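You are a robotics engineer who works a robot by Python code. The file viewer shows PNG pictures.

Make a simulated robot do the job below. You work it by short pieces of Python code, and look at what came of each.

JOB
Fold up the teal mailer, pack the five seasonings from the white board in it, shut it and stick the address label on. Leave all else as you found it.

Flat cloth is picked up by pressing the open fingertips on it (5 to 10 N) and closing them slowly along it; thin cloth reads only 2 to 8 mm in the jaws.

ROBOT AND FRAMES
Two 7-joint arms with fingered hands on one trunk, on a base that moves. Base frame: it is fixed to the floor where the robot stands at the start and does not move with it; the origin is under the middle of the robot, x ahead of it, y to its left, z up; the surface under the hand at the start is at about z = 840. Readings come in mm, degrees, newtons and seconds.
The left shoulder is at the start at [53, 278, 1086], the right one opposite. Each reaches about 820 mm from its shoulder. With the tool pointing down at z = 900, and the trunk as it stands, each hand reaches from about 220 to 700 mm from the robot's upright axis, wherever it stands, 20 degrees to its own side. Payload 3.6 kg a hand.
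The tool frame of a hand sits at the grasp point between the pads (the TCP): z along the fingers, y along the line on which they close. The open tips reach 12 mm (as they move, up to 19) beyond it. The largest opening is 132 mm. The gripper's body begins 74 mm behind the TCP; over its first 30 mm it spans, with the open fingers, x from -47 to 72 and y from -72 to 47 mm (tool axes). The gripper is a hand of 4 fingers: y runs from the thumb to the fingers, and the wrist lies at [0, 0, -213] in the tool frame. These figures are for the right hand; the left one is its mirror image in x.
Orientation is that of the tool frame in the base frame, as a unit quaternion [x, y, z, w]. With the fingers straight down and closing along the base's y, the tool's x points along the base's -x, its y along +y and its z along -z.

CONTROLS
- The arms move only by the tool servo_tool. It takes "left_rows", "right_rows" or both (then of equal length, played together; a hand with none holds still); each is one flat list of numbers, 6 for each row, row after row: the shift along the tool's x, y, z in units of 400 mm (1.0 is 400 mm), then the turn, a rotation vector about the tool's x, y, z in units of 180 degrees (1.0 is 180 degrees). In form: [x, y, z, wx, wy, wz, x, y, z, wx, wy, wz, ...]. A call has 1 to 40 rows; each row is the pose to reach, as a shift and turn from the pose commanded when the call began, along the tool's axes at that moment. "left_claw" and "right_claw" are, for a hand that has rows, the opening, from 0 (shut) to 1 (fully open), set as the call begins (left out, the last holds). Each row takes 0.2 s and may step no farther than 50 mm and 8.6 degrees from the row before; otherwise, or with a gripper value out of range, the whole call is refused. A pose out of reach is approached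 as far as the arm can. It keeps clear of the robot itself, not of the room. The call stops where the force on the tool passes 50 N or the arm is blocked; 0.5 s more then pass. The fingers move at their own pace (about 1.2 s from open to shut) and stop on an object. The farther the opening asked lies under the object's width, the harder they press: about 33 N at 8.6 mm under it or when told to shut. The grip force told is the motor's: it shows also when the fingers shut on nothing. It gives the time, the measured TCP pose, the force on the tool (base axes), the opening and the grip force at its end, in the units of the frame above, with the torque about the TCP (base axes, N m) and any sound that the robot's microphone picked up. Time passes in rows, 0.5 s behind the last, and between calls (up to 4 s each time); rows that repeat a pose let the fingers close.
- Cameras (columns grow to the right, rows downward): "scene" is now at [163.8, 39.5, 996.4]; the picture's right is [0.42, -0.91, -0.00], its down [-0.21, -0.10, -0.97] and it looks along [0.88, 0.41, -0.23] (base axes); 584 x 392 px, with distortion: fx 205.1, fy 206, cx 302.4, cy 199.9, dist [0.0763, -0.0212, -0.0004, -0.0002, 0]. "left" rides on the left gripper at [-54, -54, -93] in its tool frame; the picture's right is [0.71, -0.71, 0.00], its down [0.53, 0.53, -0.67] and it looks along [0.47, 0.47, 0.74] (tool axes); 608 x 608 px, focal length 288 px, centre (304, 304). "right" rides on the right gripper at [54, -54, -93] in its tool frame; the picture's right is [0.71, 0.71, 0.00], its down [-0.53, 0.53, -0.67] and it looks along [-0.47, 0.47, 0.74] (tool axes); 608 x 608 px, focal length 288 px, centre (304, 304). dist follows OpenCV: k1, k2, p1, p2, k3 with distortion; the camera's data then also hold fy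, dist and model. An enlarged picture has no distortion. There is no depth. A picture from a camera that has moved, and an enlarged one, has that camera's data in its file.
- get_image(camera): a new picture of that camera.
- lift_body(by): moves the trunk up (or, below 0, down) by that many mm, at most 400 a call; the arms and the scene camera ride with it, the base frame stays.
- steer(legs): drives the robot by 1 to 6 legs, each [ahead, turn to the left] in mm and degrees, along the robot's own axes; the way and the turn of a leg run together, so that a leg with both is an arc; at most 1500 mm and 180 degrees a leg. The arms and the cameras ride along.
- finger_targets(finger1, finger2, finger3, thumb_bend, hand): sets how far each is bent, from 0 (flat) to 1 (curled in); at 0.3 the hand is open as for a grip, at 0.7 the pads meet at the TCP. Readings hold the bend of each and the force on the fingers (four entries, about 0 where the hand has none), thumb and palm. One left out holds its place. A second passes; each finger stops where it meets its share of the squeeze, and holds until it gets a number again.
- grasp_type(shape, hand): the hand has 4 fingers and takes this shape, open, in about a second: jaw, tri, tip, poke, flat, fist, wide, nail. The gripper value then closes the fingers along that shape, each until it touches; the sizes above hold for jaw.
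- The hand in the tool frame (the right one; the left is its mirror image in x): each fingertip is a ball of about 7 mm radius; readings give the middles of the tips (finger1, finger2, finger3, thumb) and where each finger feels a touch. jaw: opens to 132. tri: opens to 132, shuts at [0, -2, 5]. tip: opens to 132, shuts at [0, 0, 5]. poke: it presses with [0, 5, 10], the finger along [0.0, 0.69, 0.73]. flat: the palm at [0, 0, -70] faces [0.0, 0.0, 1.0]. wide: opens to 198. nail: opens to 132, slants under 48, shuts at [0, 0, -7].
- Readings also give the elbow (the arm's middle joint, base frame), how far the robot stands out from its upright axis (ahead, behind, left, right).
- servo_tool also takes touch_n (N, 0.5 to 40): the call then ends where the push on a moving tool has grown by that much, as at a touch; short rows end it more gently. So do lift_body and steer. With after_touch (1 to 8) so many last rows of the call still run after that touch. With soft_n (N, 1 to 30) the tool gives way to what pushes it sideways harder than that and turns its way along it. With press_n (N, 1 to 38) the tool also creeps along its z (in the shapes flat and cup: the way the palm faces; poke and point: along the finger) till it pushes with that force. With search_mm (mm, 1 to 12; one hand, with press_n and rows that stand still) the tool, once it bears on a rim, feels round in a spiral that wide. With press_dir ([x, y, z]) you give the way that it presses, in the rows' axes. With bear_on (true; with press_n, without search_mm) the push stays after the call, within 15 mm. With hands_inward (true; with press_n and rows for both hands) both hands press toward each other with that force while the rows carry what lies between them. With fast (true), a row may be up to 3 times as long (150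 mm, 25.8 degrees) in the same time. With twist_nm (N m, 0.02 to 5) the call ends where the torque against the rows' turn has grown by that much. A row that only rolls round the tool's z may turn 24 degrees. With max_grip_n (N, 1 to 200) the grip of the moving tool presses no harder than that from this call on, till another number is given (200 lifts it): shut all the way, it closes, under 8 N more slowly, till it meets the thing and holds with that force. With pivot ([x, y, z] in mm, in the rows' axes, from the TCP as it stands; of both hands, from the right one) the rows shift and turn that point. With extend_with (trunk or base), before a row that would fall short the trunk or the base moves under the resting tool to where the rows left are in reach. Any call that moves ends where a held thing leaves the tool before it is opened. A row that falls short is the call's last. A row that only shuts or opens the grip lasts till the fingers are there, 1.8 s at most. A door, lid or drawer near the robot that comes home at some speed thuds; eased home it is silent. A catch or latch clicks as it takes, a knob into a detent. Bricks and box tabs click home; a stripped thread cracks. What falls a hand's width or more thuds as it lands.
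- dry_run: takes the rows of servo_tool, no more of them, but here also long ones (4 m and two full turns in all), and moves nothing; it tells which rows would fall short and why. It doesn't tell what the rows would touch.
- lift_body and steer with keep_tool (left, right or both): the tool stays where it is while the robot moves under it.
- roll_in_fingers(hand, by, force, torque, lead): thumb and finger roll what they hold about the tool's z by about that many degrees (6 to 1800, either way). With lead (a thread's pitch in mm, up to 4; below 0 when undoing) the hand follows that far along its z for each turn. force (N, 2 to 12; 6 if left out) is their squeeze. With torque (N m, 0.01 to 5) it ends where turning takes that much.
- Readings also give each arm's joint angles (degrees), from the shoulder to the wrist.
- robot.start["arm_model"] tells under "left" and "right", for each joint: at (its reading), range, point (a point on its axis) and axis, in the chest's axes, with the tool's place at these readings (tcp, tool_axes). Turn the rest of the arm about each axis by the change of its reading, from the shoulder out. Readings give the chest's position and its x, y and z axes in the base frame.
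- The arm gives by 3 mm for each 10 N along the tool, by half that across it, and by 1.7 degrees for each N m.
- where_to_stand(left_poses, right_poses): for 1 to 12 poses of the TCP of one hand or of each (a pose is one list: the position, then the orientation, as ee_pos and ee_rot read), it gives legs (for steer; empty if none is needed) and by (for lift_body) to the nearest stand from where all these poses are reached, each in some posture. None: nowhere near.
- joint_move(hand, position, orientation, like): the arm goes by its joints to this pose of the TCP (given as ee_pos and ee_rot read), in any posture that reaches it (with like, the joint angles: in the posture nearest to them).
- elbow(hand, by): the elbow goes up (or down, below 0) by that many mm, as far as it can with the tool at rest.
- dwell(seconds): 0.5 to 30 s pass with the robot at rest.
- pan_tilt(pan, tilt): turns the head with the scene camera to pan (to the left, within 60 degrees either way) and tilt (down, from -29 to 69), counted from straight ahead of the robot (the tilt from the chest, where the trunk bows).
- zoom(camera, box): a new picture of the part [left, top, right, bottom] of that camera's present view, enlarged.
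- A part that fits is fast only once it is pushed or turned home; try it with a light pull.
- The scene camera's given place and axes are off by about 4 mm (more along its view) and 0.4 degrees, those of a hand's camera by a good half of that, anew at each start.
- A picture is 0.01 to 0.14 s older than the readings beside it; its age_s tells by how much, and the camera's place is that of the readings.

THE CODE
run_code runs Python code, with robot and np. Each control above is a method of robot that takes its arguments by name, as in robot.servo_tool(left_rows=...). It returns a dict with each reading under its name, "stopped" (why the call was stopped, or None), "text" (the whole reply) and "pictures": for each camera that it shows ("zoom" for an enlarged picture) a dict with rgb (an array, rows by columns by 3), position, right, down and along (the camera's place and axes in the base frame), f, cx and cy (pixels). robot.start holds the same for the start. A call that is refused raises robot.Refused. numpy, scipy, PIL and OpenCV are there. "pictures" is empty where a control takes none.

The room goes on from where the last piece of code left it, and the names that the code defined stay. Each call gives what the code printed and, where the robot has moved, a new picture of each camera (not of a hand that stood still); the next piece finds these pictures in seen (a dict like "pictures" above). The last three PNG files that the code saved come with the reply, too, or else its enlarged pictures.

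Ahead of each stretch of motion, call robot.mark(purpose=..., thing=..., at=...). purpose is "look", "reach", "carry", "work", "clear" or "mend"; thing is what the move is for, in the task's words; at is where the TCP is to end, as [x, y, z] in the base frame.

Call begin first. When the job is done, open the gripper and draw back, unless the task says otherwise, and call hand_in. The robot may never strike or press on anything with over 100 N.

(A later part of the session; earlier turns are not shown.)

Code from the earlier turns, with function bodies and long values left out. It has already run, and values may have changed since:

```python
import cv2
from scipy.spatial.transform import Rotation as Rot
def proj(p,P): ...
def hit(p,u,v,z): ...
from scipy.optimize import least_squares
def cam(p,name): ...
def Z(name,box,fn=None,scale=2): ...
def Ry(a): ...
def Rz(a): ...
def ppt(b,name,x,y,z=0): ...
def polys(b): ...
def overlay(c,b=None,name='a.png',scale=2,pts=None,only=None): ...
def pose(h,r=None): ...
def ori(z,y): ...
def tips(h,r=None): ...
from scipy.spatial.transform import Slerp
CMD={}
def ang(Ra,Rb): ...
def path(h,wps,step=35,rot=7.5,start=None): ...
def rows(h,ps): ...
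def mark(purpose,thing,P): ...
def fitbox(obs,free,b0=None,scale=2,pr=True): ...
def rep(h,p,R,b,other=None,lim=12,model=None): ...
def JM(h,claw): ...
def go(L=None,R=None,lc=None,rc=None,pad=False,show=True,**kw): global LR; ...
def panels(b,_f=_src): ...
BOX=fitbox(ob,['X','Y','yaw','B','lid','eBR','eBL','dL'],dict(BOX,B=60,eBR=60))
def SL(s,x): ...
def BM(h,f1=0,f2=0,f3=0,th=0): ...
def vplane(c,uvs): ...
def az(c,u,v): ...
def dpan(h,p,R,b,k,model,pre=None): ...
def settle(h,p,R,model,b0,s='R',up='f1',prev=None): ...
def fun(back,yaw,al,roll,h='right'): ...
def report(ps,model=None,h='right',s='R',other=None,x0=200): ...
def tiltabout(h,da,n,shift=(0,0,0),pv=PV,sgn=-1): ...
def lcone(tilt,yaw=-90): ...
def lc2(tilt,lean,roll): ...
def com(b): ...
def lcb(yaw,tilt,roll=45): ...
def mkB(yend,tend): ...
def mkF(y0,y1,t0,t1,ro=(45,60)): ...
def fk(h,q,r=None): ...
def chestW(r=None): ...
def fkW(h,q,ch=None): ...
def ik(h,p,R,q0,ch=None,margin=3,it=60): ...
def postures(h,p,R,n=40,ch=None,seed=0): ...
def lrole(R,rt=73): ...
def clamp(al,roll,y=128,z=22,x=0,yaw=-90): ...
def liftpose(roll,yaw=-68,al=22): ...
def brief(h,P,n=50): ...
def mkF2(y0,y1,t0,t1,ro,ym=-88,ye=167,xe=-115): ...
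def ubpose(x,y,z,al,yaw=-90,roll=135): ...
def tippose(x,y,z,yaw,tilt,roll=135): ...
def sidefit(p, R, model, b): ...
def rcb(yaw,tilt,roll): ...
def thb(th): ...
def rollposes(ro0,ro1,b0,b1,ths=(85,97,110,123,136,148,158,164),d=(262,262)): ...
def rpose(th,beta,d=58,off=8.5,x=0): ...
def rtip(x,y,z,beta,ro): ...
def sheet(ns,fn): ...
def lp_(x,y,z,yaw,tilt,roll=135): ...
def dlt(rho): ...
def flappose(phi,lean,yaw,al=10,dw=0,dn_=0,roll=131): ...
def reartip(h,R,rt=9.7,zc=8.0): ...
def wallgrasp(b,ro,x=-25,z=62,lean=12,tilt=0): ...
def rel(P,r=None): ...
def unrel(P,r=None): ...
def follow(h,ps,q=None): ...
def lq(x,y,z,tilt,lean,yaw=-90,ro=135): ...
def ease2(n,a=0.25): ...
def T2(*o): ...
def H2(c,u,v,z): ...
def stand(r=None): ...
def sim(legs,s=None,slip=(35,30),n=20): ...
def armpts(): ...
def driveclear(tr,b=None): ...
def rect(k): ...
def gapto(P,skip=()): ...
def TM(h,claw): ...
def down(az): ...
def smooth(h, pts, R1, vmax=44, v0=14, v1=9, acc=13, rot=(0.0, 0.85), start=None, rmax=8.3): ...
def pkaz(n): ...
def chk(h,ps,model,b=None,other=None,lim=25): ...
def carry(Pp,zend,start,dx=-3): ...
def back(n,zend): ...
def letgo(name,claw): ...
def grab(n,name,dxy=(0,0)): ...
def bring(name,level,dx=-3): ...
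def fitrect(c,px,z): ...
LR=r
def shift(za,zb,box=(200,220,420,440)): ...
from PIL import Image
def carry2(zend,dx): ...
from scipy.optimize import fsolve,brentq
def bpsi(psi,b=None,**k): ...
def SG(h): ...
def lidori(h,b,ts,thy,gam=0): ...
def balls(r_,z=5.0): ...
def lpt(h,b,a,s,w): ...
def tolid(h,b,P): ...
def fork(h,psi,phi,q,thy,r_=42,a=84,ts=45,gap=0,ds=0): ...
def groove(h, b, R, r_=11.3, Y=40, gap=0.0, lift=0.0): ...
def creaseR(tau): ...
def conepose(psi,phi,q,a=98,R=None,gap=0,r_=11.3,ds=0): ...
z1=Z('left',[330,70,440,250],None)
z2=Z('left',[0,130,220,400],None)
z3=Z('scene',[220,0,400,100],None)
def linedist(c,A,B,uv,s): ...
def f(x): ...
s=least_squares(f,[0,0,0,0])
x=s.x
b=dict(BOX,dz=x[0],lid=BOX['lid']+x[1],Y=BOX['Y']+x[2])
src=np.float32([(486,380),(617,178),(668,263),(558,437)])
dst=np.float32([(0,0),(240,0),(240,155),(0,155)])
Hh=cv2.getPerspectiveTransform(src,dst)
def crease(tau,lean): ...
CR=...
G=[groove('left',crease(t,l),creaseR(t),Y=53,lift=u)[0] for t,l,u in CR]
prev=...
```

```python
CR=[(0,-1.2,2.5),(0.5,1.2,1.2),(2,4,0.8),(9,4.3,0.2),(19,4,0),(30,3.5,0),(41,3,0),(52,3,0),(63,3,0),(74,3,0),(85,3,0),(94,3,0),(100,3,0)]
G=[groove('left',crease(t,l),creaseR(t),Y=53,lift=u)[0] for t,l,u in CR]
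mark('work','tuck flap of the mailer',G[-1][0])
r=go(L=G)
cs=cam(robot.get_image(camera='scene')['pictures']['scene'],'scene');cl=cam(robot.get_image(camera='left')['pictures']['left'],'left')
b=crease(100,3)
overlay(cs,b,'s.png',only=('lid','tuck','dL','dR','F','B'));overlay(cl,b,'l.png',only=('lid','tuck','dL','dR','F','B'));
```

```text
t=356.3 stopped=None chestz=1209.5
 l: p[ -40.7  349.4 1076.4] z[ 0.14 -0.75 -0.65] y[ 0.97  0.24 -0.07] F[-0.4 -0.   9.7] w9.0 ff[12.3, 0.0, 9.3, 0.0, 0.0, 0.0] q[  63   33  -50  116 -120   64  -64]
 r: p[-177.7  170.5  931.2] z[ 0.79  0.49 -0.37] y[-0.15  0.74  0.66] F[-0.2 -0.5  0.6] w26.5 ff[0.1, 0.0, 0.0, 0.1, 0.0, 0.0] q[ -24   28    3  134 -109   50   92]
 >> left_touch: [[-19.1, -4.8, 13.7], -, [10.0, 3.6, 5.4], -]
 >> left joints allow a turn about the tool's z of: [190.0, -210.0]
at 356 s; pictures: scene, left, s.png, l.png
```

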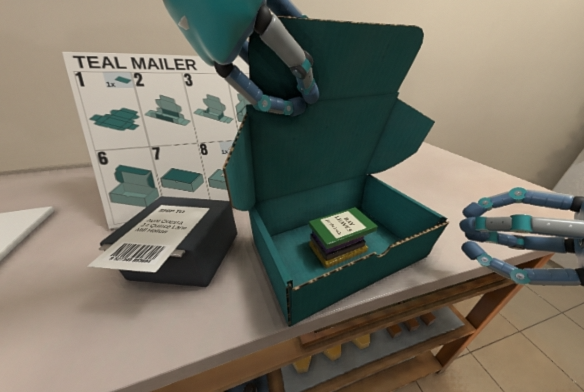

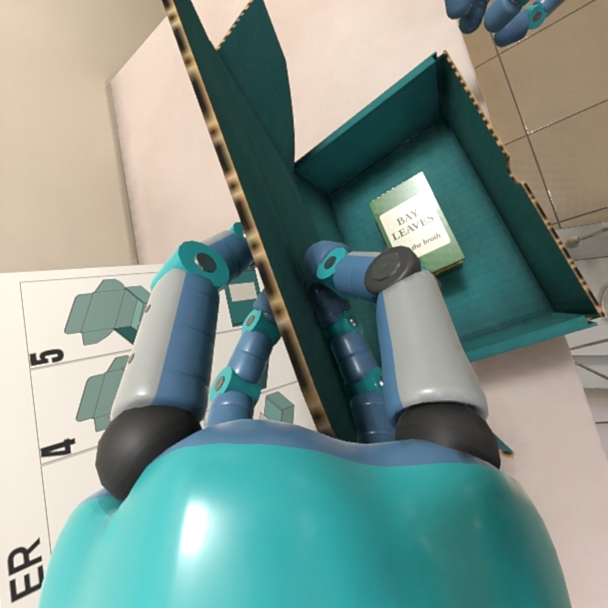

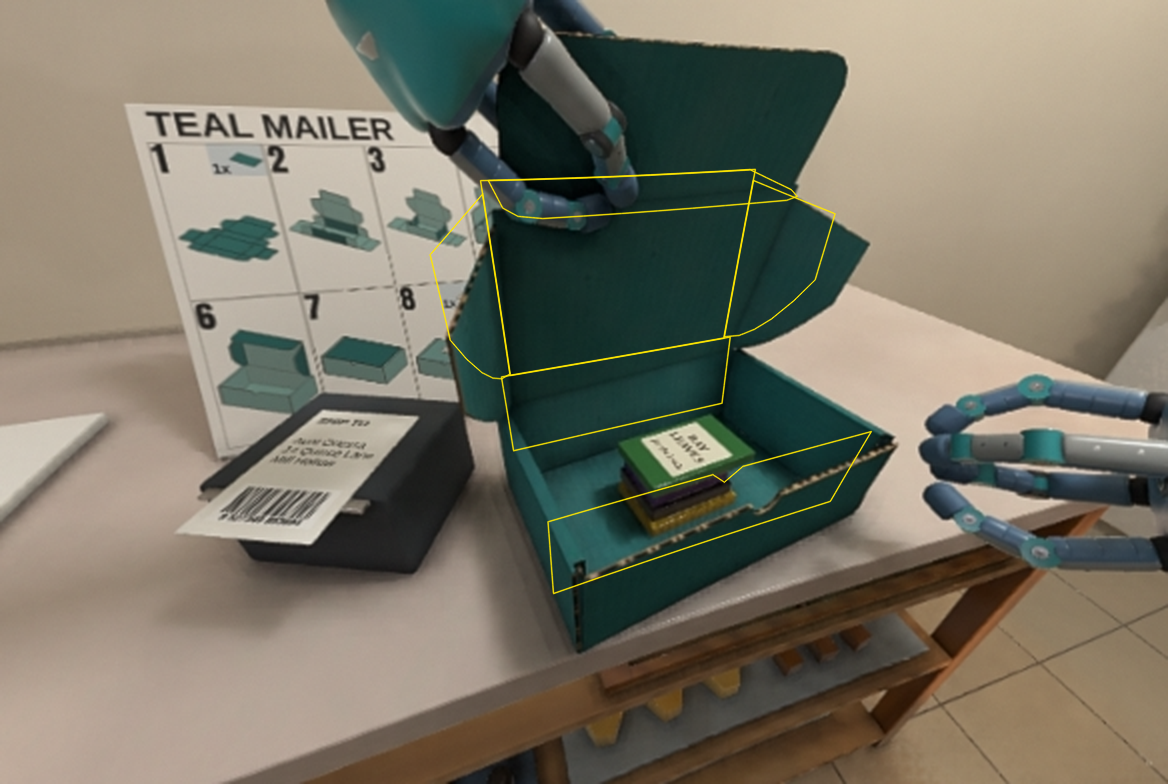

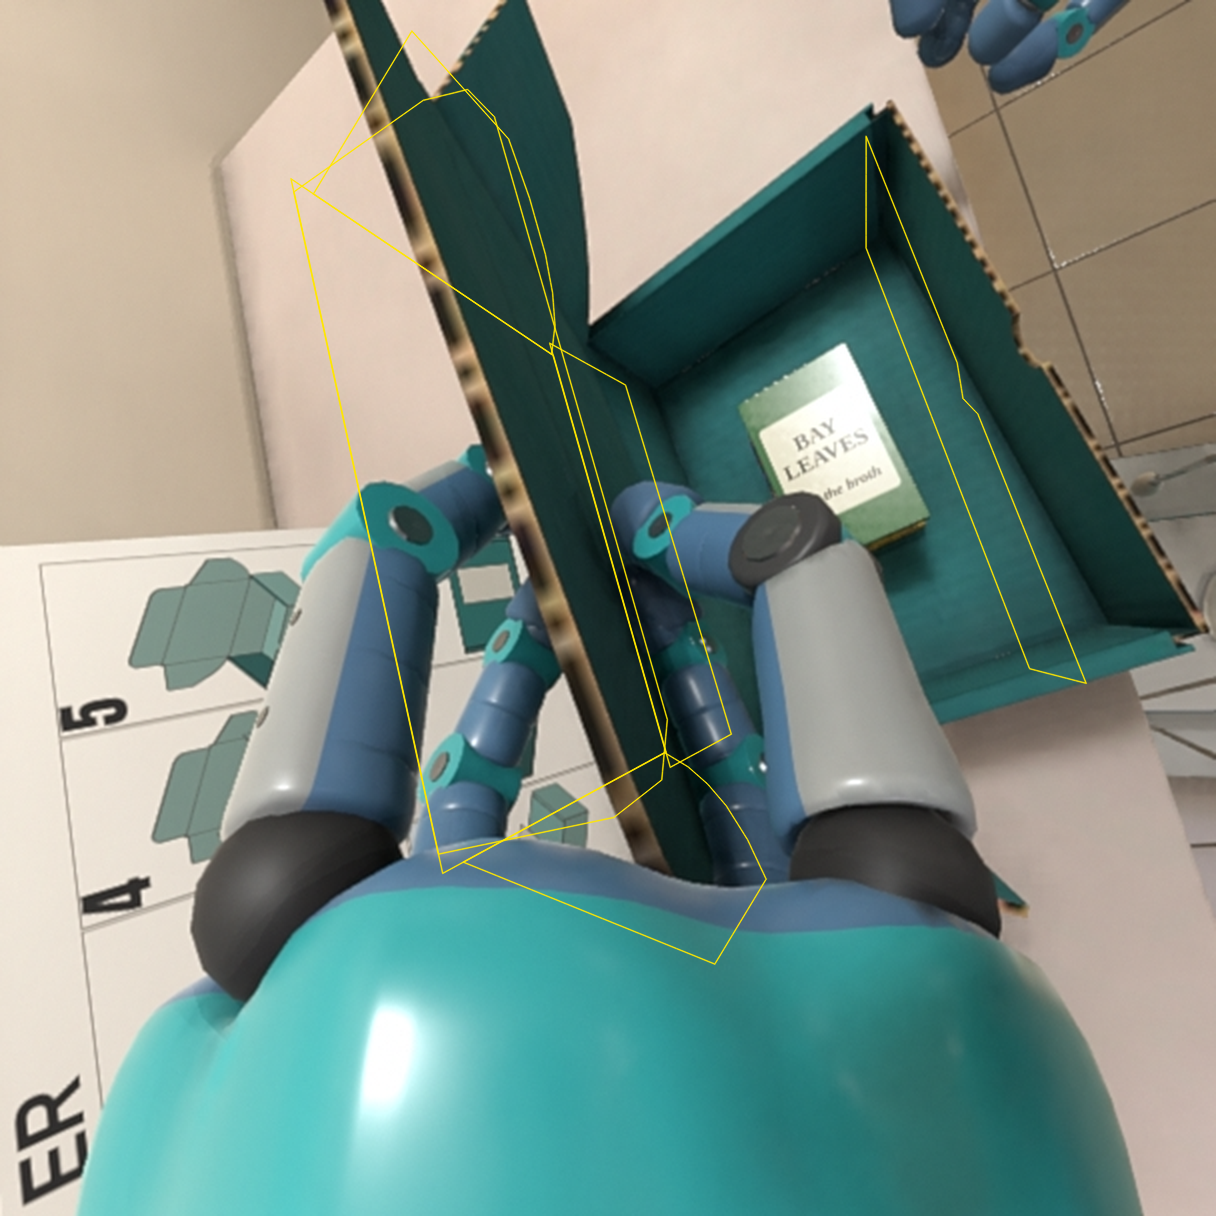

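```python
obs=[(cs,(583,652),('base',-77.5,120.8,-1.5)),(cs,(857,514),('base',-77.5,-120.8,-1.5)),(cs,(897,443),('F',-153,-116.5)),(cs,(585,580),('F',-153,116.5)),(cs,(762,510),('F',-142,0)),
(cs,(796,186),('lid',300.7,-109)),(cs,(869,243),('dR',270,-176.5)),(cs,(835,300),('dR',217,-176.5)),(cs,(822,51),('tuck',371.3,-85)),(cs,(449,337),('dL',270,176.5)),(cs,(735,348),('lid',153.5,-109)),
(cl,(890,105),('F',-153,-116.5)),(cl,(1203,632),('F',-153,116.5)),(cl,(1022,350),('F',-142,0)),(cl,(592,345),('lid',153.5,-109)),(cl,(572,125),('dR',217,-176.5)),(cl,(435,97),('dR',293,-109)),(cl,(1027,912),('dL',270,176.5))]
b=fitbox(obs,['X','Y','yaw','F','B','lid','tuck','dL','dR','pitch','roll','dz'],dict(BOX,X=-75,yaw=7,lid=22,tuck=3))
overlay(cs,b,'s.png',only=('lid','tuck','dL','dR','F','B','base','tL','tR'));overlay(cl,b,'l.png',only=('lid','tuck','dL','dR','F','B','base','tL','tR'));
print(polys(b)['base'].round(0));T=panels(b)['tuck'][0];print(((tips('left')-T[:3,3])@T[:3,:3]).round(1),LR['left_fingertips'],LR['left_wrist_torque'])
print([hit(cs,u/2,v/2,840).round(0) for u,v in[(400,740),(600,660),(800,590),(930,545)]])
```

```text
{'X': -76.0, 'Y': 294.2, 'yaw': 5.7, 'F': 86.0, 'B': 88.5, 'lid': 14.1, 'tuck': -1.3, 'dL': 53.0, 'dR': 32.5, 'pitch': -0.6, 'roll': -0.2, 'dz': -0.4} res [-4.  2. -1.  0. -1.  0.  1. -3. -2. -0.  2. -1.  1. -2. -1.  2.  0. -2. -3. -4. -5.  1.  1. -2. -2. -6.  1.  1. -3.  3. -1. -7.  5.  6.  0. -2.]
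[[-140.  168.  841.]
 [-163.  405.  840.]
 [ -12.  420.  841.]
 [  11.  183.  842.]]
[[323.9  31.8  -5.5]
 [307.4  47.5  -9.3]
 [304.1  53.8   3.7]
 [314.8  44.9  11.6]] [[-20.1, 0.1, 7.9], [0.5, 10.6, 6.5], [10.8, 0.0, 4.8], [-0.1, -11.7, 5.2]] [-0.19, -0.03, 0.52]
[array([-171.,  503.,  840.]), array([-173.,  396.,  840.]), array([-178.,  255.,  840.]), array([-181.,  140.,  840.])]
at 356 s; pictures: s.png, l.png
```

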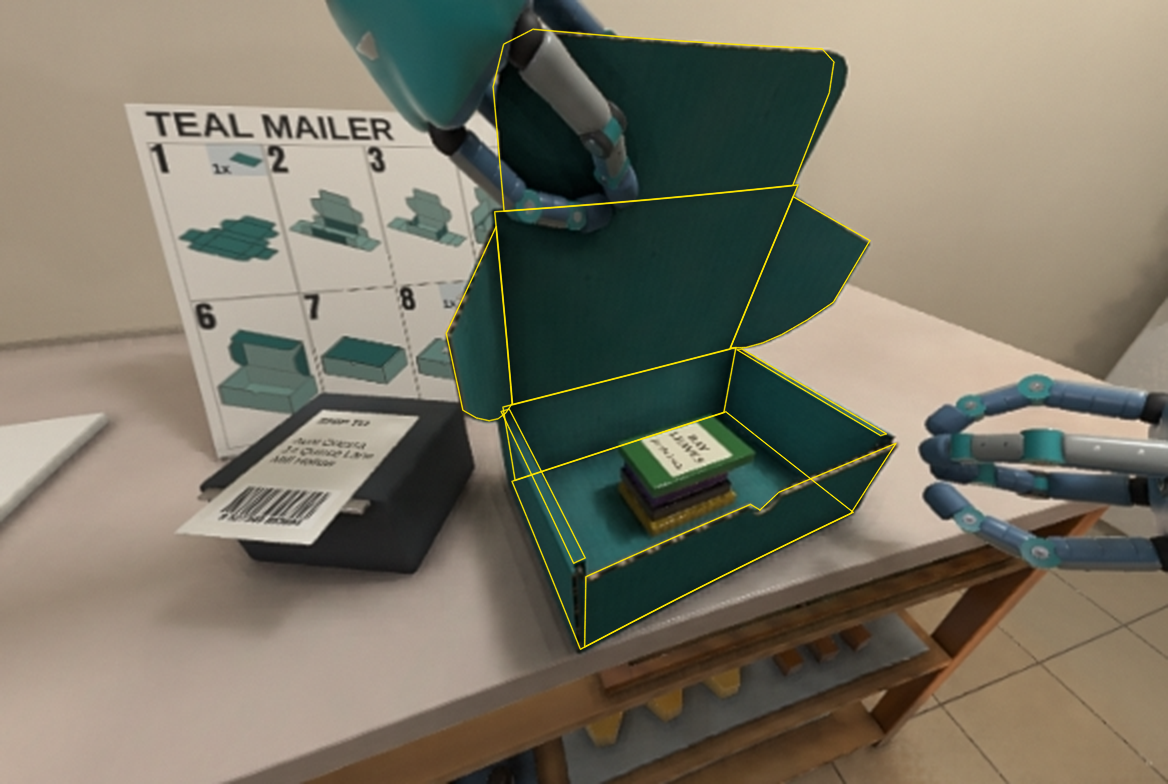

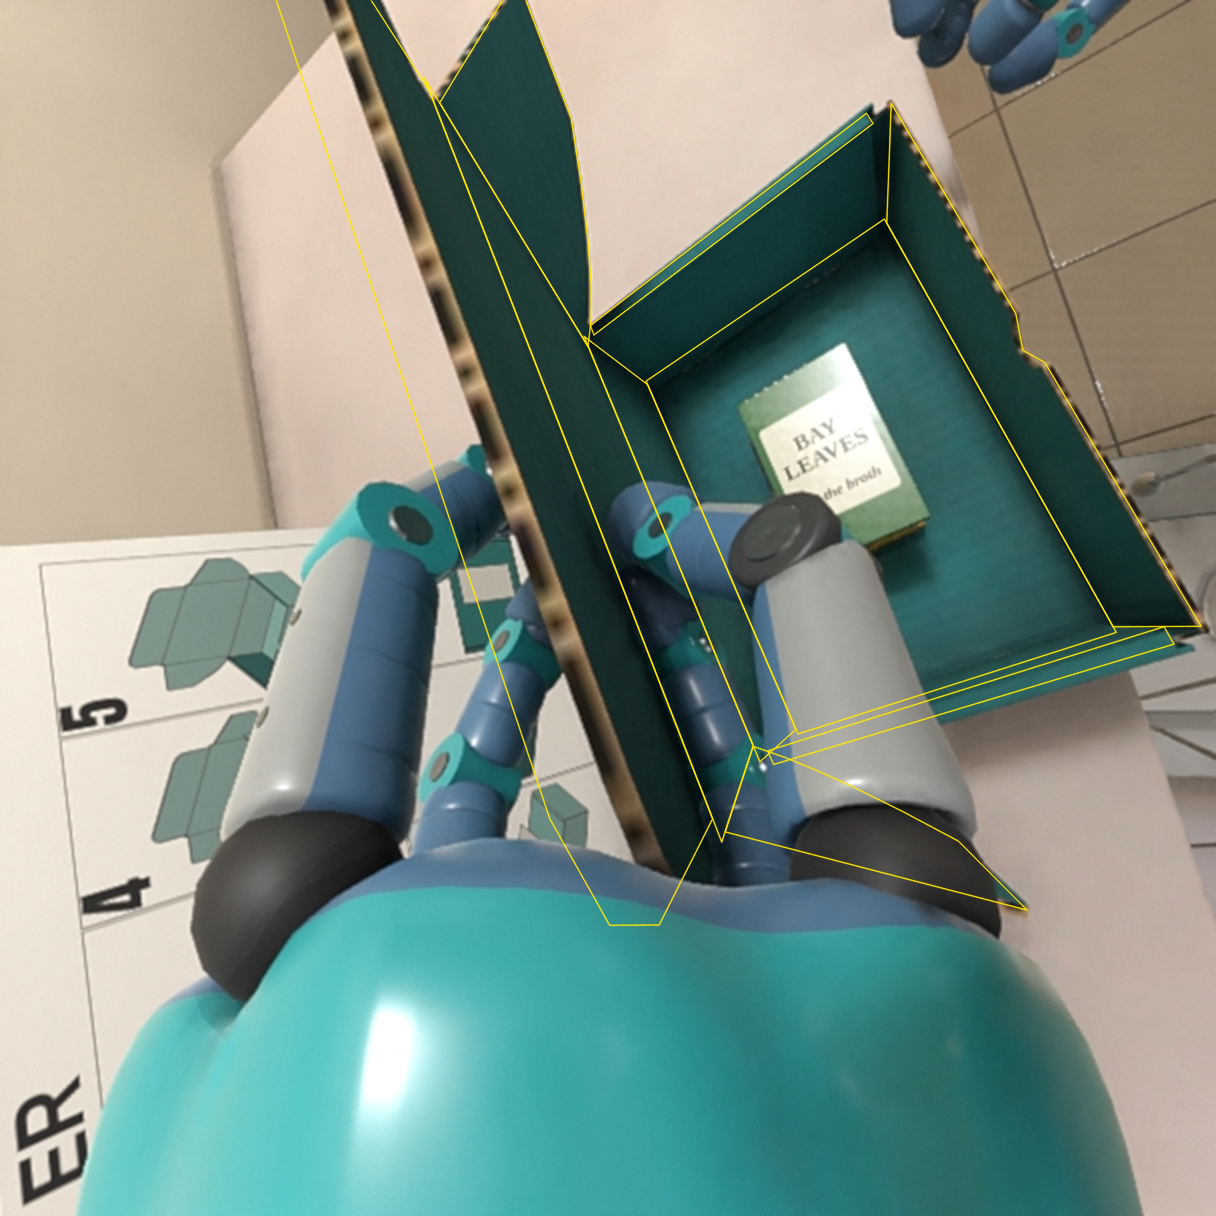

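```python
BOX=dict(b,pitch=0,roll=0,dz=0,tuck=6,lid=13.5)
def tuckori(h,b,ts,thy):
    M=panels(b)['tuck'][0][:3,:3];A,W_,S=M[:,0],M[:,2],SG(h)*M[:,1];t=np.radians(ts);th=np.radians(thy)
    return ori(-np.sin(t)*S-np.cos(t)*A,np.cos(th)*(-np.cos(t)*S+np.sin(t)*A)-np.sin(th)*W_)
def pinch(h,b,ts,thy,d=52,Y=45):
    R=tuckori(h,b,ts,thy);return (ppt(b,'tuck',300.7+d,SG(h)*Y)-5*R[:,2],R)
for h,thy in(('left',135),('right',45),('right',-45)):
  for ts in(25,45,60):
    bs=[dict(BOX,tuck=t,lid=6,B=86) for t in range(0,111,10)]
    ps=[pinch(h,x,ts,thy) for x in bs];pre_=path(h,[ps[0]]);o=follow(h,pre_+ps)[len(pre_):]
    print(h,thy,ts,[round(e,2) for q,e in o]);print('    ',o[0][0].round(0),o[6][0].round(0),o[-1][0].round(0))
    print('    ',rep(h,*ps[0],bs[0],model=JM(h,0.07),lim=14));print('    ',rep(h,*ps[-1],dict(bs[-1]),model=JM(h,0.07),lim=14))
    r=robot.dry_run(**{h+'_rows':rows(h,ps)});print('    ',r['text'][:300].replace('\n',' | '))
```

```text
left 135 25 [np.float64(0.0), np.float64(0.0), np.float64(0.0), np.float64(0.0), np.float64(0.0), np.float64(0.0), np.float64(0.0), np.float64(0.0), np.float64(0.0), np.float64(0.0), np.float64(0.0), np.float64(0.11)]
     [  81.   24.  -47.   92. -102.   90.  -39.] [  92.   16.  -82.  119. -155.  106.  -15.] [ 121.  -20. -134.  102. -144.  112.   24.]
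     tuck/f2m:-1.6 tuck/f3m:-1.6 tuck/f1m:-1.5 tuck/thm:-1.5 tuck/f1d:-0.6 tuck/f2d:-0.6 tuck/f3d:-0.6
     tuck/f2m:-1.6 tuck/f3m:-1.6 tuck/f1m:-1.5 tuck/thm:-1.5 tuck/f1d:-0.6 tuck/f2d:-0.6 tuck/f3d:-0.6
     left hand would fall short: row 10, 11, 12 (row 10: the arm would meet the robot's body; short by 5.0 mm and 5.0 degrees; another posture of the arm reaches the last pose; with extend_with the robot looks for a place from which the rows are in reach) | left fingertips at the last pose, as now bent (ba
left 135 45 [np.float64(0.0), np.float64(0.0), np.float64(0.0), np.float64(0.0), np.float64(0.0), np.float64(0.0), np.float64(0.02), np.float64(0.0), np.float64(0.0), np.float64(0.0), np.float64(0.0), np.float64(0.03)]
     [  68.   29.  -42.  105. -109.   74.  -39.] [ 138.   11. -126.  128. -161.   69.   45.] [ 123.  -20. -144.  111. -161.  112.   30.]
     tuck/f1m:-1.6 tuck/f2m:-1.6 tuck/f3m:-1.6 tuck/thm:-1.6 tuck/f1d:-0.6 tuck/f2d:-0.6 tuck/f3d:-0.6
     tuck/f1m:-1.6 tuck/f2m:-1.6 tuck/f3m:-1.6 tuck/thm:-1.6 tuck/f1d:-0.6 tuck/f2d:-0.6 tuck/f3d:-0.6
     left hand would fall short: row 8, 9, 10, 11, 12 (row 8: the arm would meet the robot's body; short by 3.0 mm and 3.0 degrees; another posture of the arm reaches the last pose; with extend_with the robot looks for a place from which the rows are in reach) | left fingertips at the last pose, as now ben
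left 135 60 [np.float64(0.0), np.float64(0.0), np.float64(0.0), np.float64(0.0), np.float64(0.0), np.float64(0.03), np.float64(0.15), np.float64(0.09), np.float64(0.06), np.float64(0.01), np.float64(0.0), np.float64(0.02)]
     [  57.   31.  -38.  111. -113.   60.  -43.] [  28.   13.  -37.  128. -161.   61.  -93.] [   3.    1.  -37.  115. -161.   17. -169.]
     tuck/f1m:-1.6 tuck/f2m:-1.6 tuck/f3m:-1.6 tuck/thm:-1.6 tuck/f1d:-0.6 tuck/f2d:-0.6 tuck/f3d:-0.6
     dL/palm:-1.9 tuck/f1m:-1.6 tuck/f2m:-1.6 tuck/f3m:-1.6 tuck/thm:-1.6 tuck/f1d:-0.6 tuck/f2d:-0.6
     left hand would fall short: row 7, 8, 9, 10, 11, 12 (row 7: joint 5 at its end (1 is at the shoulder); short by 10.0 mm and 11.0 degrees; another posture of the arm reaches the last pose; with extend_with the robot looks for a place from which the rows are in reach) | left fingertips at the last pose,
right 45 25 [np.float64(0.06), np.float64(0.05), np.float64(0.01), np.float64(0.0), np.float64(0.0), np.float64(0.0), np.float64(0.0), np.float64(0.0), np.float64(0.0), np.float64(0.0), np.float64(0.0), np.float64(0.0)]
     [ 69.  31. -24.  80. -95. 112. 169.] [  23.   25.   -6.  134. -131.   79.  148.] [  16.   50.  -46.  116. -116.  -24.  104.]
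     tuck/f3m:-1.6 tuck/thm:-1.6 tuck/f1m:-1.5 tuck/f2m:-1.5 tuck/f1d:-0.6 tuck/f2d:-0.6 tuck/f3d:-0.6
     tuck/f3m:-1.6 tuck/thm:-1.6 tuck/f1m:-1.5 tuck/f2m:-1.5 tuck/f1d:-0.6 tuck/f2d:-0.6 tuck/f3d:-0.6
     every row is in reach | right fingertips at the last pose, as now bent (base frame): [[432.0, 194.0, 1030.0], [423.0, 189.0, 1056.0], [444.0, 171.0, 1060.0], [453.0, 176.0, 1034.0]]
right 45 45 [np.float64(0.0), np.float64(0.0), np.float64(0.0), np.float64(0.0), np.float64(0.0), np.float64(0.0), np.float64(0.0), np.float64(0.0), np.float64(0.0), np.float64(0.0), np.float64(0.0), np.float64(0.0)]
     [ 60.  28. -12.  79. -89. 109. 168.] [  23.   26.    0.  121. -103.   76.  129.] [  7.   7.   5. 106. -76.  62.  47.]
     tuck/f1m:-1.6 tuck/f2m:-1.6 tuck/f3m:-1.6 tuck/thm:-1.6 tuck/f1d:-0.6 tuck/f2d:-0.6 tuck/f3d:-0.6
     tuck/f1m:-1.6 tuck/f2m:-1.6 tuck/f3m:-1.6 tuck/thm:-1.6 tuck/f1d:-0.6 tuck/f2d:-0.6 tuck/f3d:-0.6
     every row is in reach | right fingertips at the last pose, as now bent (base frame): [[430.0, 190.0, 1028.0], [421.0, 185.0, 1055.0], [446.0, 176.0, 1062.0], [456.0, 180.0, 1036.0]]
right 45 60 [np.float64(0.0), np.float64(0.0), np.float64(0.0), np.float64(0.0), np.float64(0.0), np.float64(0.0), np.float64(0.0), np.float64(0.0), np.float64(0.0), np.float64(0.0), np.float64(0.0), np.float64(0.0)]
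     [ 56.  28. -11.  75. -78. 103. 163.] [ 27.  24.   2. 108. -86.  82. 116.] [ 16.   9.   9.  97. -75.  80.  47.]
     tuck/f1m:-1.6 tuck/f2m:-1.6 tuck/f3m:-1.6 tuck/thm:-1.6 tuck/f1d:-0.6 tuck/f2d:-0.6 tuck/f3d:-0.6
     tuck/f1m:-1.6 tuck/f2m:-1.6 tuck/f3m:-1.6 tuck/thm:-1.6 tuck/f1d:-0.6 tuck/f2d:-0.6 tuck/f3d:-0.6
     every row is in reach | right fingertips at the last pose, as now bent (base frame): [[430.0, 186.0, 1027.0], [420.0, 182.0, 1054.0], [447.0, 179.0, 1063.0], [456.0, 184.0, 1037.0]]
right -45 25 [np.float64(0.0), np.float64(0.0), np.float64(0.0), np.float64(0.0), np.float64(0.0), np.float64(0.0), np.float64(0.0), np.float64(0.0), np.float64(0.0), np.float64(0.0), np.float64(0.0), np.float64(0.0)]
     [ 70.  35. -30.  83. -90. 107.  84.] [  27.   45.  -18.  134. -129.   62.   73.] [   8.   40.  -33.  116. -149.  -14.   41.]
     tuck/f1m:-1.6 tuck/thm:-1.6 tuck/f2m:-1.5 tuck/f3m:-1.5 tuck/f1d:-0.6 tuck/f2d:-0.6 tuck/f3d:-0.6
     tuck/f1m:-1.6 tuck/thm:-1.6 tuck/f2m:-1.5 tuck/f3m:-1.5 tuck/f1d:-0.6 tuck/f2d:-0.6 tuck/f3d:-0.6
     every row is in reach | right fingertips at the last pose, as now bent (base frame): [[453.0, 176.0, 1034.0], [432.0, 194.0, 1030.0], [423.0, 189.0, 1056.0], [444.0, 171.0, 1060.0]]
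right -45 45 [np.float64(0.0), np.float64(0.0), np.float64(0.0), np.float64(0.0), np.float64(0.0), np.float64(0.0), np.float64(0.0), np.float64(0.0), np.float64(0.0), np.float64(0.0), np.float64(0.0), np.float64(0.0)]
     [ 62.  35. -22.  79. -80. 101.  77.] [ 24.  37.  -7. 121. -98.  65.  41.] [  7.  14.  -1. 106. -70.  55. -46.]
     tuck/f1m:-1.6 tuck/f2m:-1.6 tuck/f3m:-1.6 tuck/thm:-1.6 tuck/f1d:-0.6 tuck/f2d:-0.6 tuck/f3d:-0.6
     tuck/f1m:-1.6 tuck/f2m:-1.6 tuck/f3m:-1.6 tuck/thm:-1.6 tuck/f1d:-0.6 tuck/f2d:-0.6 tuck/f3d:-0.6
     every row is in reach | right fingertips at the last pose, as now bent (base frame): [[456.0, 180.0, 1036.0], [430.0, 190.0, 1028.0], [421.0, 185.0, 1055.0], [446.0, 176.0, 1062.0]]
right -45 60 [np.float64(0.0), np.float64(0.0), np.float64(0.0), np.float64(0.0), np.float64(0.0), np.float64(0.0), np.float64(0.0), np.float64(0.0), np.float64(0.0), np.float64(0.0), np.float64(0.0), np.float64(0.0)]
     [ 57.  33. -18.  75. -72.  98.  72.] [ 27.  30.  -3. 108. -82.  75.  25.] [ 16.  13.   5.  97. -71.  76. -44.]
     tuck/f1m:-1.6 tuck/f2m:-1.6 tuck/f3m:-1.6 tuck/thm:-1.6 tuck/f1d:-0.6 tuck/f2d:-0.6 tuck/f3d:-0.6
     tuck/f1m:-1.6 tuck/f2m:-1.6 tuck/f3m:-1.6 tuck/thm:-1.6 tuck/f1d:-0.6 tuck/f2d:-0.6 tuck/f3d:-0.6
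     every row is in reach | right fingertips at the last pose, as now bent (base frame): [[456.0, 184.0, 1037.0], [430.0, 186.0, 1027.0], [420.0, 182.0, 1054.0], [447.0, 179.0, 1063.0]]
at 356 s; pictures: scene
```

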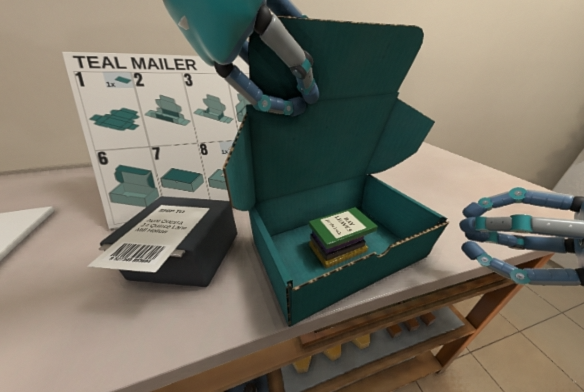

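```python
def axori(h,b,ts,gam,thy):
    # hand leaning out to its own side by ts, then turned about the box's Y by gam (wrist toward the front)
    M=Rz(b['yaw'])@Ry(-gam);A,W_,S=M[:,2],-M[:,0],SG(h)*M[:,1];t=np.radians(ts);th=np.radians(thy)
    return ori(-np.sin(t)*S-np.cos(t)*A,np.cos(th)*(-np.cos(t)*S+np.sin(t)*A)-np.sin(th)*W_)
def fork2(h,b0,psi,phi,q,a,ts,gam,k=0,r_=42,wr=-9.5,gap=0,ds=0,th=None):
    b=bpsi(psi,b0,**{'dL' if h=='left' else 'dR':phi});W_=panels(b)['lid'][0][:3,2];c_,s_=np.cos(np.radians(phi)),np.sin(np.radians(phi))
    w=q*s_-(8.5+gap)*c_;P=lpt(h,b,a,q*c_+(8.5+gap)*s_+ds,w)
    def tipsof(th):
        return axori(h,b,ts,gam,th-90)[:,1]*r_,axori(h,b,ts,gam,th)[:,1]*r_
    if th is None:
        g=lambda t:w+(tipsof(t)[1]-tipsof(t)[0])@W_-wr
        T=np.arange(-20,90,1.0);v=np.array([g(t) for t in T]);i=np.argmax(v<0) if (v<0).any() else None
        th=T[v.argmin()] if i is None else brentq(g,T[i-1],T[i])
    R=axori(h,b,ts,gam,th+90*k);f,re=tipsof(th)
    return (P-f-5*R[:,2],R),b,th,tolid(h,b,P-f+re)
B0=dict(BOX,X=-51,Y=296,yaw=0,B=87,tuck=50,dL=100,dR=100)
for ts,g0,g1,r_ in[(45,5,30,44),(35,5,35,44),(35,5,25,46),(45,5,20,48),(28,5,35,44)]:
    ps=[];print('ts',ts,g0,g1,r_)
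    for psi,f in zip((88,75,62,50,37),(0,.25,.5,.75,1)):
        P,b,th,re=fork2('left',B0,psi,100,42,104-16*f,ts,g0+(g1-g0)*f,1,r_);ps.append(P)
        print('   ',psi,round(th),re.round(0),rep('left',*P,b,model=JM('left',(r_-7)/66),lim=8))
    print('   ',[(q.round(0).astype(int).tolist(),round(e,2)) for q,e in follow('left',path('left',[ps[0]])+ps)[-3:]])
```

```text
ts 45 5 30 44
    88 14 [129. -21. -10.] lid/f1m:-1.0 dL/thd:-0.3 lid/f1d:0.0 tuck/f1m:0.1 tuck/f1d:2.9 dL/f1m:3.1 dL/f1d:4.1
    75 10 [122. -24. -10.] dL/thd:-0.3 lid/f1m:0.5 lid/f1d:0.7 tuck/f1m:3.1 dL/f1m:5.9 dL/f1d:7.0
    62 6 [115. -27.  -9.] dL/thd:-0.3 lid/f1d:0.7 lid/f1m:2.0 tuck/f1m:7.3
    50 2 [108. -29. -10.] dL/thd:-0.3 lid/f1d:0.7 lid/f1m:3.3
    37 -1 [100. -30.  -9.] dL/thd:-0.3 lid/f1d:0.7 lid/f1m:4.7
    [([54, 43, -56, 118, -126, 55, -88], np.float64(0.0)), ([51, 42, -59, 122, -138, 56, -87], np.float64(0.0)), ([49, 40, -62, 123, -150, 56, -89], np.float64(0.0))]
ts 35 5 35 44
    88 14 [125. -25.  -9.] lid/f1m:-1.1 dL/thd:-0.3 lid/f1d:-0.1 tuck/f1m:0.4 tuck/f1d:4.1 dL/f1m:7.5
    75 11 [118. -28.  -9.] dL/thd:-0.3 lid/f1m:0.3 lid/f1d:0.7 tuck/f1m:3.4
    62 8 [110. -29. -10.] dL/thd:-0.3 lid/f1d:0.7 lid/f1m:1.8 tuck/f1m:7.3
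    50 6 [103. -31. -10.] dL/thd:-0.3 lid/f1d:0.7 lid/f1m:2.9
    37 5 [ 95. -32. -10.] dL/thd:-0.3 lid/f1d:0.7 lid/f1m:4.3
    [([61, 41, -60, 119, -128, 66, -78], np.float64(0.0)), ([59, 39, -65, 123, -142, 68, -75], np.float64(0.0)), ([57, 38, -70, 125, -156, 70, -74], np.float64(0.0))]
ts 35 5 25 46
    88 10 [128. -29.  -9.] lid/f1m:-1.1 dL/thd:-0.3 tuck/f1m:-0.3 lid/f1d:-0.1 tuck/f1d:2.3
    75 6 [119. -33. -10.] dL/thd:-0.3 lid/f1d:0.7 lid/f1m:1.0 tuck/f1m:3.6
    62 2 [110. -35. -10.] dL/thd:-0.3 lid/f1d:0.7 lid/f1m:3.0
    50 0 [101. -37.  -9.] dL/thd:-0.3 lid/f1d:0.7 lid/f1m:4.7 dL/thm:8.0
    37 -1 [ 91. -37.  -9.] dL/thd:-0.3 lid/f1d:0.7 lid/f1m:6.6 dL/thm:7.7
    [([62, 40, -60, 115, -122, 65, -86], np.float64(0.0)), ([61, 39, -63, 119, -131, 65, -84], np.float64(0.0)), ([58, 38, -66, 120, -142, 65, -83], np.float64(0.0))]
ts 45 5 20 48
    88 8 [136. -28.  -9.] lid/f1m:-0.8 tuck/f1m:-0.4 dL/thd:-0.3 lid/f1d:0.2 tuck/f1d:0.6
    75 1 [128. -32. -10.] dL/thd:-0.3 lid/f1d:0.7 lid/f1m:1.1 tuck/f1m:2.6 tuck/f1d:5.5
    62 -4 [119. -35. -10.] dL/thd:-0.3 lid/f1d:0.7 lid/f1m:3.1 tuck/f1m:7.4
    50 -9 [111. -38. -10.] dL/thd:-0.3 lid/f1d:0.7 lid/f1m:4.8
    37 -13 [103. -40. -10.] dL/thd:-0.3 lid/f1d:0.7 lid/f1m:6.6
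    [([56, 42, -56, 114, -119, 55, -99], np.float64(0.0)), ([55, 42, -59, 117, -127, 54, -100], np.float64(0.0)), ([53, 41, -62, 118, -136, 53, -101], np.float64(0.0))]
ts 28 5 35 44
    88 14 [122. -27. -10.] lid/f1m:-1.1 dL/thd:-0.3 lid/f1d:-0.1 tuck/f1m:0.3 tuck/f1d:5.4 dL/thm:7.2
    75 11 [114. -30.  -9.] dL/thd:-0.3 lid/f1m:0.4 lid/f1d:0.7 tuck/f1m:3.6 dL/thm:6.9 tuck/f1p:7.6 lid/f1p:7.8
    62 9 [106. -31. -10.] dL/thd:-0.3 lid/f1d:0.7 lid/f1m:1.9 dL/thm:6.6 lid/f1p:7.8
    50 8 [ 98. -32. -10.] dL/thd:-0.3 lid/f1d:0.7 lid/f1m:3.1 dL/thm:6.4
    37 7 [ 90. -33. -10.] dL/thd:-0.3 lid/f1d:0.7 lid/f1m:4.6 dL/thm:6.2
    [([67, 38, -63, 117, -126, 73, -73], np.float64(0.0)), ([65, 37, -68, 122, -139, 75, -69], np.float64(0.0)), ([63, 35, -73, 124, -152, 78, -67], np.float64(0.0))]
at 356 s; pictures: none, as the robot has not moved
```

```python
p,R=pose('left');Rr=tuckori('left',dict(BOX,lid=9,tuck=2),48,133)
ps=[(p+dp,Slerp([0,1],Rot.from_matrix([R,Rr]))(f).as_matrix()) for dp,f in(([0,0,0],0.1),([2,0,1],0.35),([6,1,4],0.7),([11,3,10],1.0))]
print(ang(R,Rr),CMD['left'][0]-p)
ps=[(a-(p-CMD['left'][0])*w,b_) for (a,b_),w in zip(ps,(0.5,0,0,0))]
chk('left',ps[-1:],JM('left',0.56),dict(BOX,lid=9,tuck=2))
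mark('mend','tuck flap of the mailer',ps[-1][0])
r=go(L=ps,lc=0.56)
cs=cam(robot.get_image(camera='scene')['pictures']['scene'],'scene');cl=cam(robot.get_image(camera='left')['pictures']['left'],'left')
overlay(cs,BOX,'s.png',only=('lid','tuck','dL','dR','F','B'));overlay(cl,BOX,'l.png',only=('lid','tuck','dL','dR','F','B'));
```

```text
27.285293703824554 [-1.38068785 -0.55424999 -5.97117889]
1 rows [('tuck', (8.2, 'palm', 0)), ('lid', (20.0, 'f2d', 0))]
Traceback (most recent call last):
  File "code241", line 7, in <module>
    r=go(L=ps,lc=0.56)
  File "code36", line 10, in go
    r=robot.servo_tool(**a,**kw)
Refused: row 3 steps farther than a row can; nothing moved
at 356 s; pictures: scene
```

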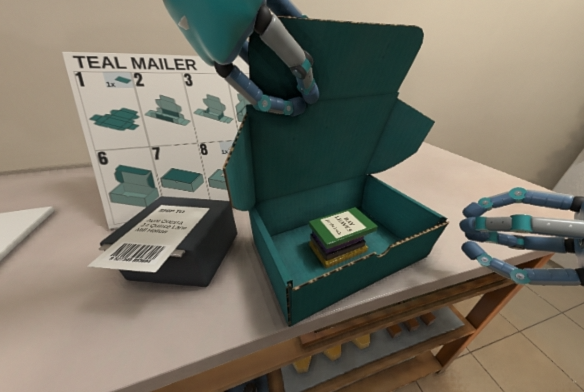

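```python
Rc=CMD['left'][1]
ps=[(p+dp,Slerp([0,1],Rot.from_matrix([Rc,Rr]))(f).as_matrix()) for dp,f in(([-0.5,0,-3],0.1),([0.5,0,0],0.3),([3,1,3],0.55),([7,2,7],0.8),([11,3,11],1.0))]
r=go(L=ps,lc=0.56)
cs=cam(robot.get_image(camera='scene')['pictures']['scene'],'scene');cl=cam(robot.get_image(camera='left')['pictures']['left'],'left')
overlay(cs,BOX,'s.png',only=('lid','tuck','dL','dR','F','B'));overlay(cl,BOX,'l.png',only=('lid','tuck','dL','dR','F','B'));
```

```text
t=357.7 stopped=None chestz=1209.6
 l: p[ -30.1  352.8 1087.8] z[ 0.19 -0.73 -0.66] y[ 0.75  0.53 -0.38] F[-0.8  0.1  0.5] w74.3 ff[0.0, 0.0, 0.0, 0.1, 0.0, 0.1] q[  61   30  -45  116 -123   71  -38]
 r: p[-177.1  170.2  931.1] z[ 0.79  0.49 -0.37] y[-0.15  0.74  0.66] F[0.4 0.  0. ] w26.5 ff[0.0, 0.0, 0.0, 0.0, 0.0, 0.0] q[ -24   28    3  134 -109   50   92]
 >> left joints allow a turn about the tool's z of: [220.0, -180.0]
at 358 s; pictures: scene, left, s.png, l.png
```

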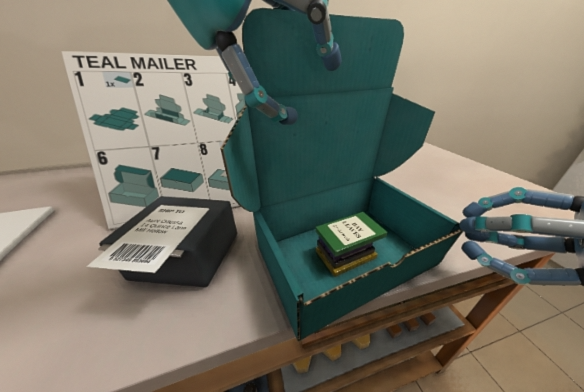

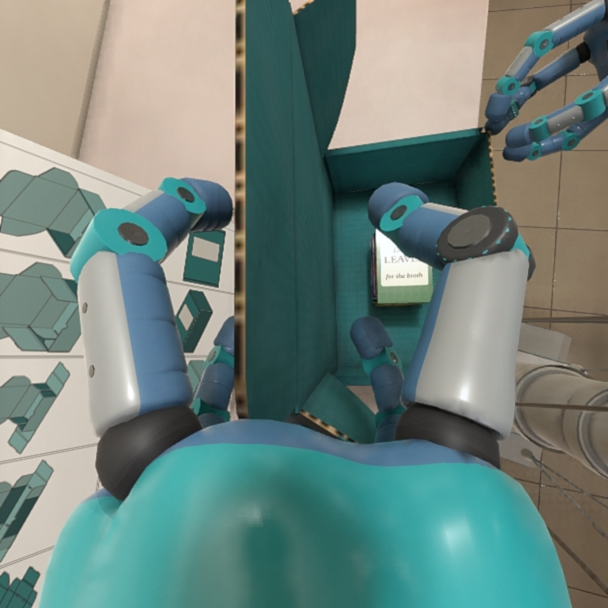

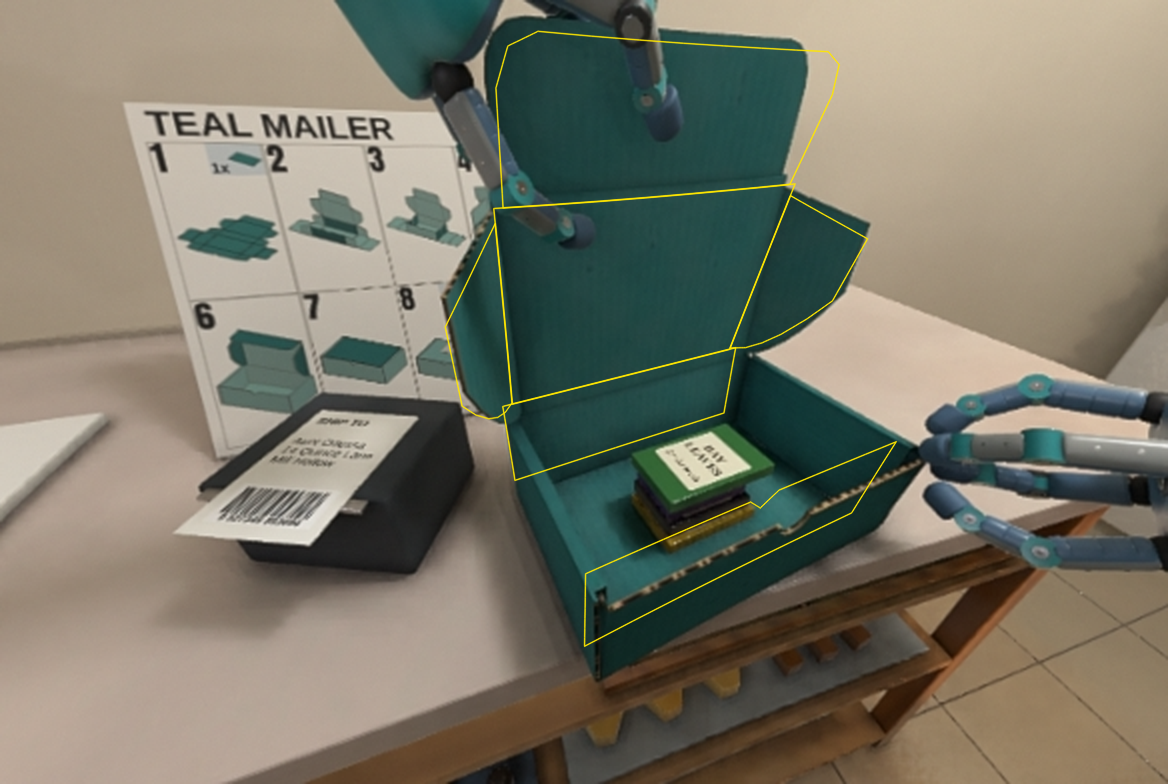

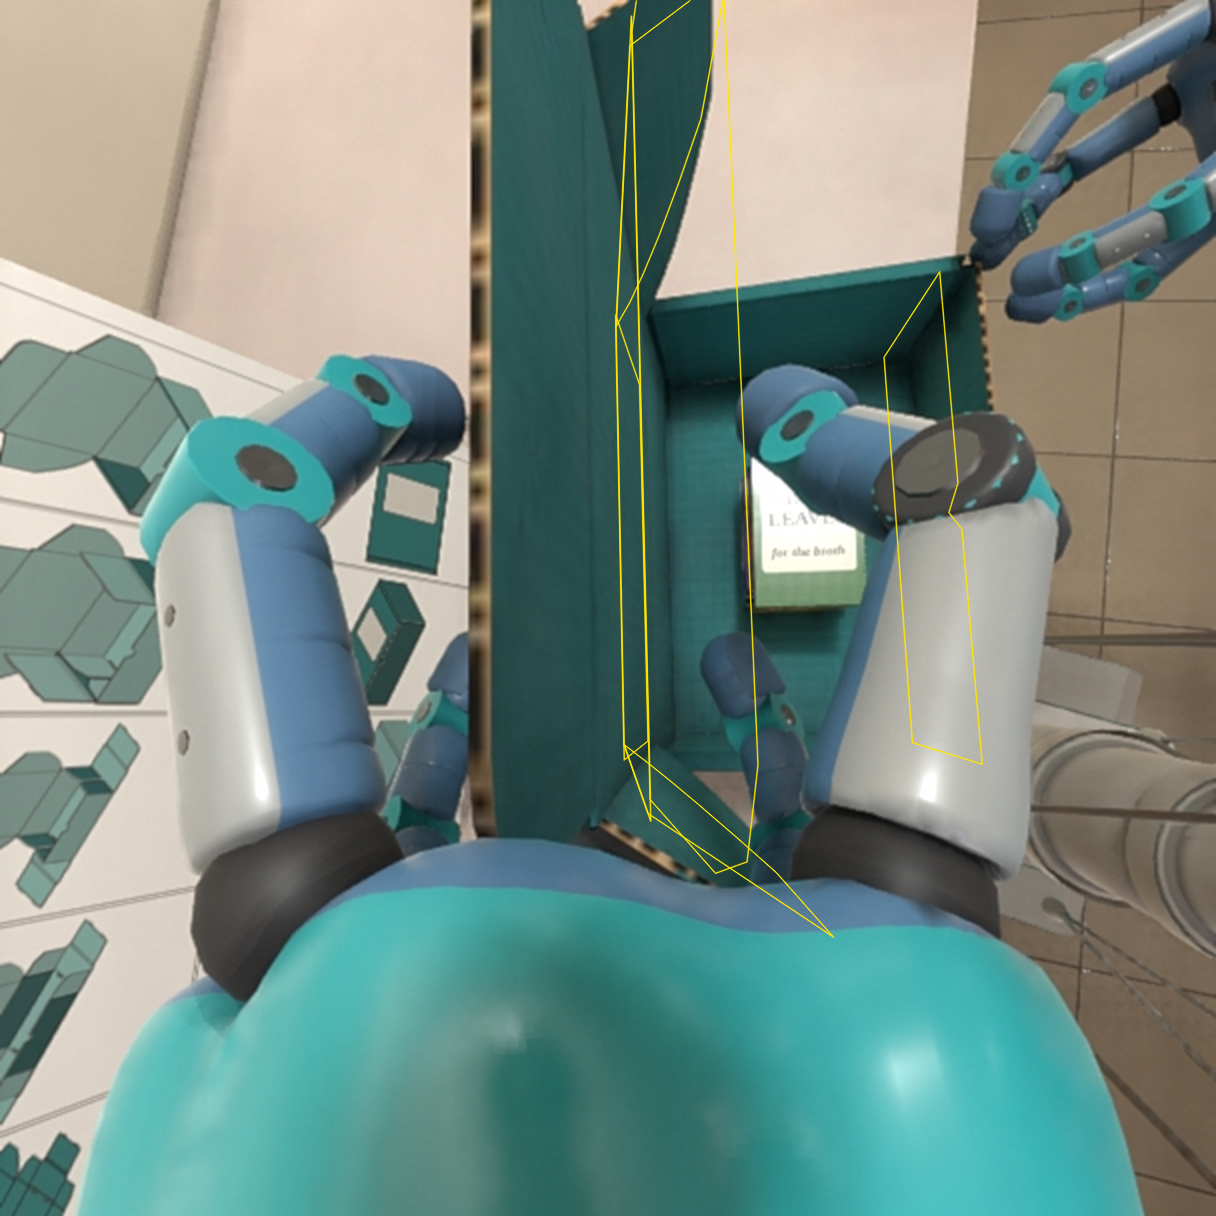

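```python
obs=[(cs,(600,681),('base',-77.5,120.8,-1.5)),(cs,(921,460),('F',-153,-116.5)),(cs,(606,611),('F',-153,116.5)),(cs,(792,529),('F',-142,0)),
(cs,(785,175),('lid',300.7,-109)),(cs,(870,223),('dR',270,-176.5)),(cs,(785,39),('tuck',371.3,-85)),(cs,(443,296),('dL',270,176.5)),(cs,(751,355),('lid',153.5,-109)),
(cl,(978,262),('F',-153,-116.5)),(cl,(651,315),('lid',153.5,-109)),(cl,(588,28),('dR',293,-109)),(cl,(598,828),('dL',293,109))]
b=fitbox(obs,['X','Y','yaw','F','B','lid','tuck','dL','dR'],dict(BOX,X=-95,lid=3,tuck=0))
overlay(cs,b,'s.png',only=('lid','tuck','dL','dR','F','B','base','tL','tR'));overlay(cl,b,'l.png',only=('lid','tuck','dL','dR','F','B','base','tL','tR'));
print(polys(b)['base'].round(0));print(rep('right',*CMD['right'],b,model=JM('right',0.2),lim=30))
```

```text
{'X': -93.0, 'Y': 291.1, 'yaw': 6.0, 'F': 84.8, 'B': 90.5, 'lid': -1.5, 'tuck': 2.0, 'dL': 54.5, 'dR': 38.3} res [ -6.   3.   5.  -3.   0.  -3.  -5.   1.  -2.   2.  -0.   1.   1.   5.   0.  -3.  -7.   2.   3.   1.   1.   7.  -0.  13.   5. -17.]
[[-156.  165.  842.]
 [-181.  402.  842.]
 [ -30.  418.  842.]
 [  -5.  180.  842.]]
F/thd:3.0 eFR/thd:3.0 sR/thd:7.4 F/f1d:11.4 tR/thd:11.8 iR/thd:13.6 tR/f3d:16.0
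at 358 s; pictures: s.png, l.png
```

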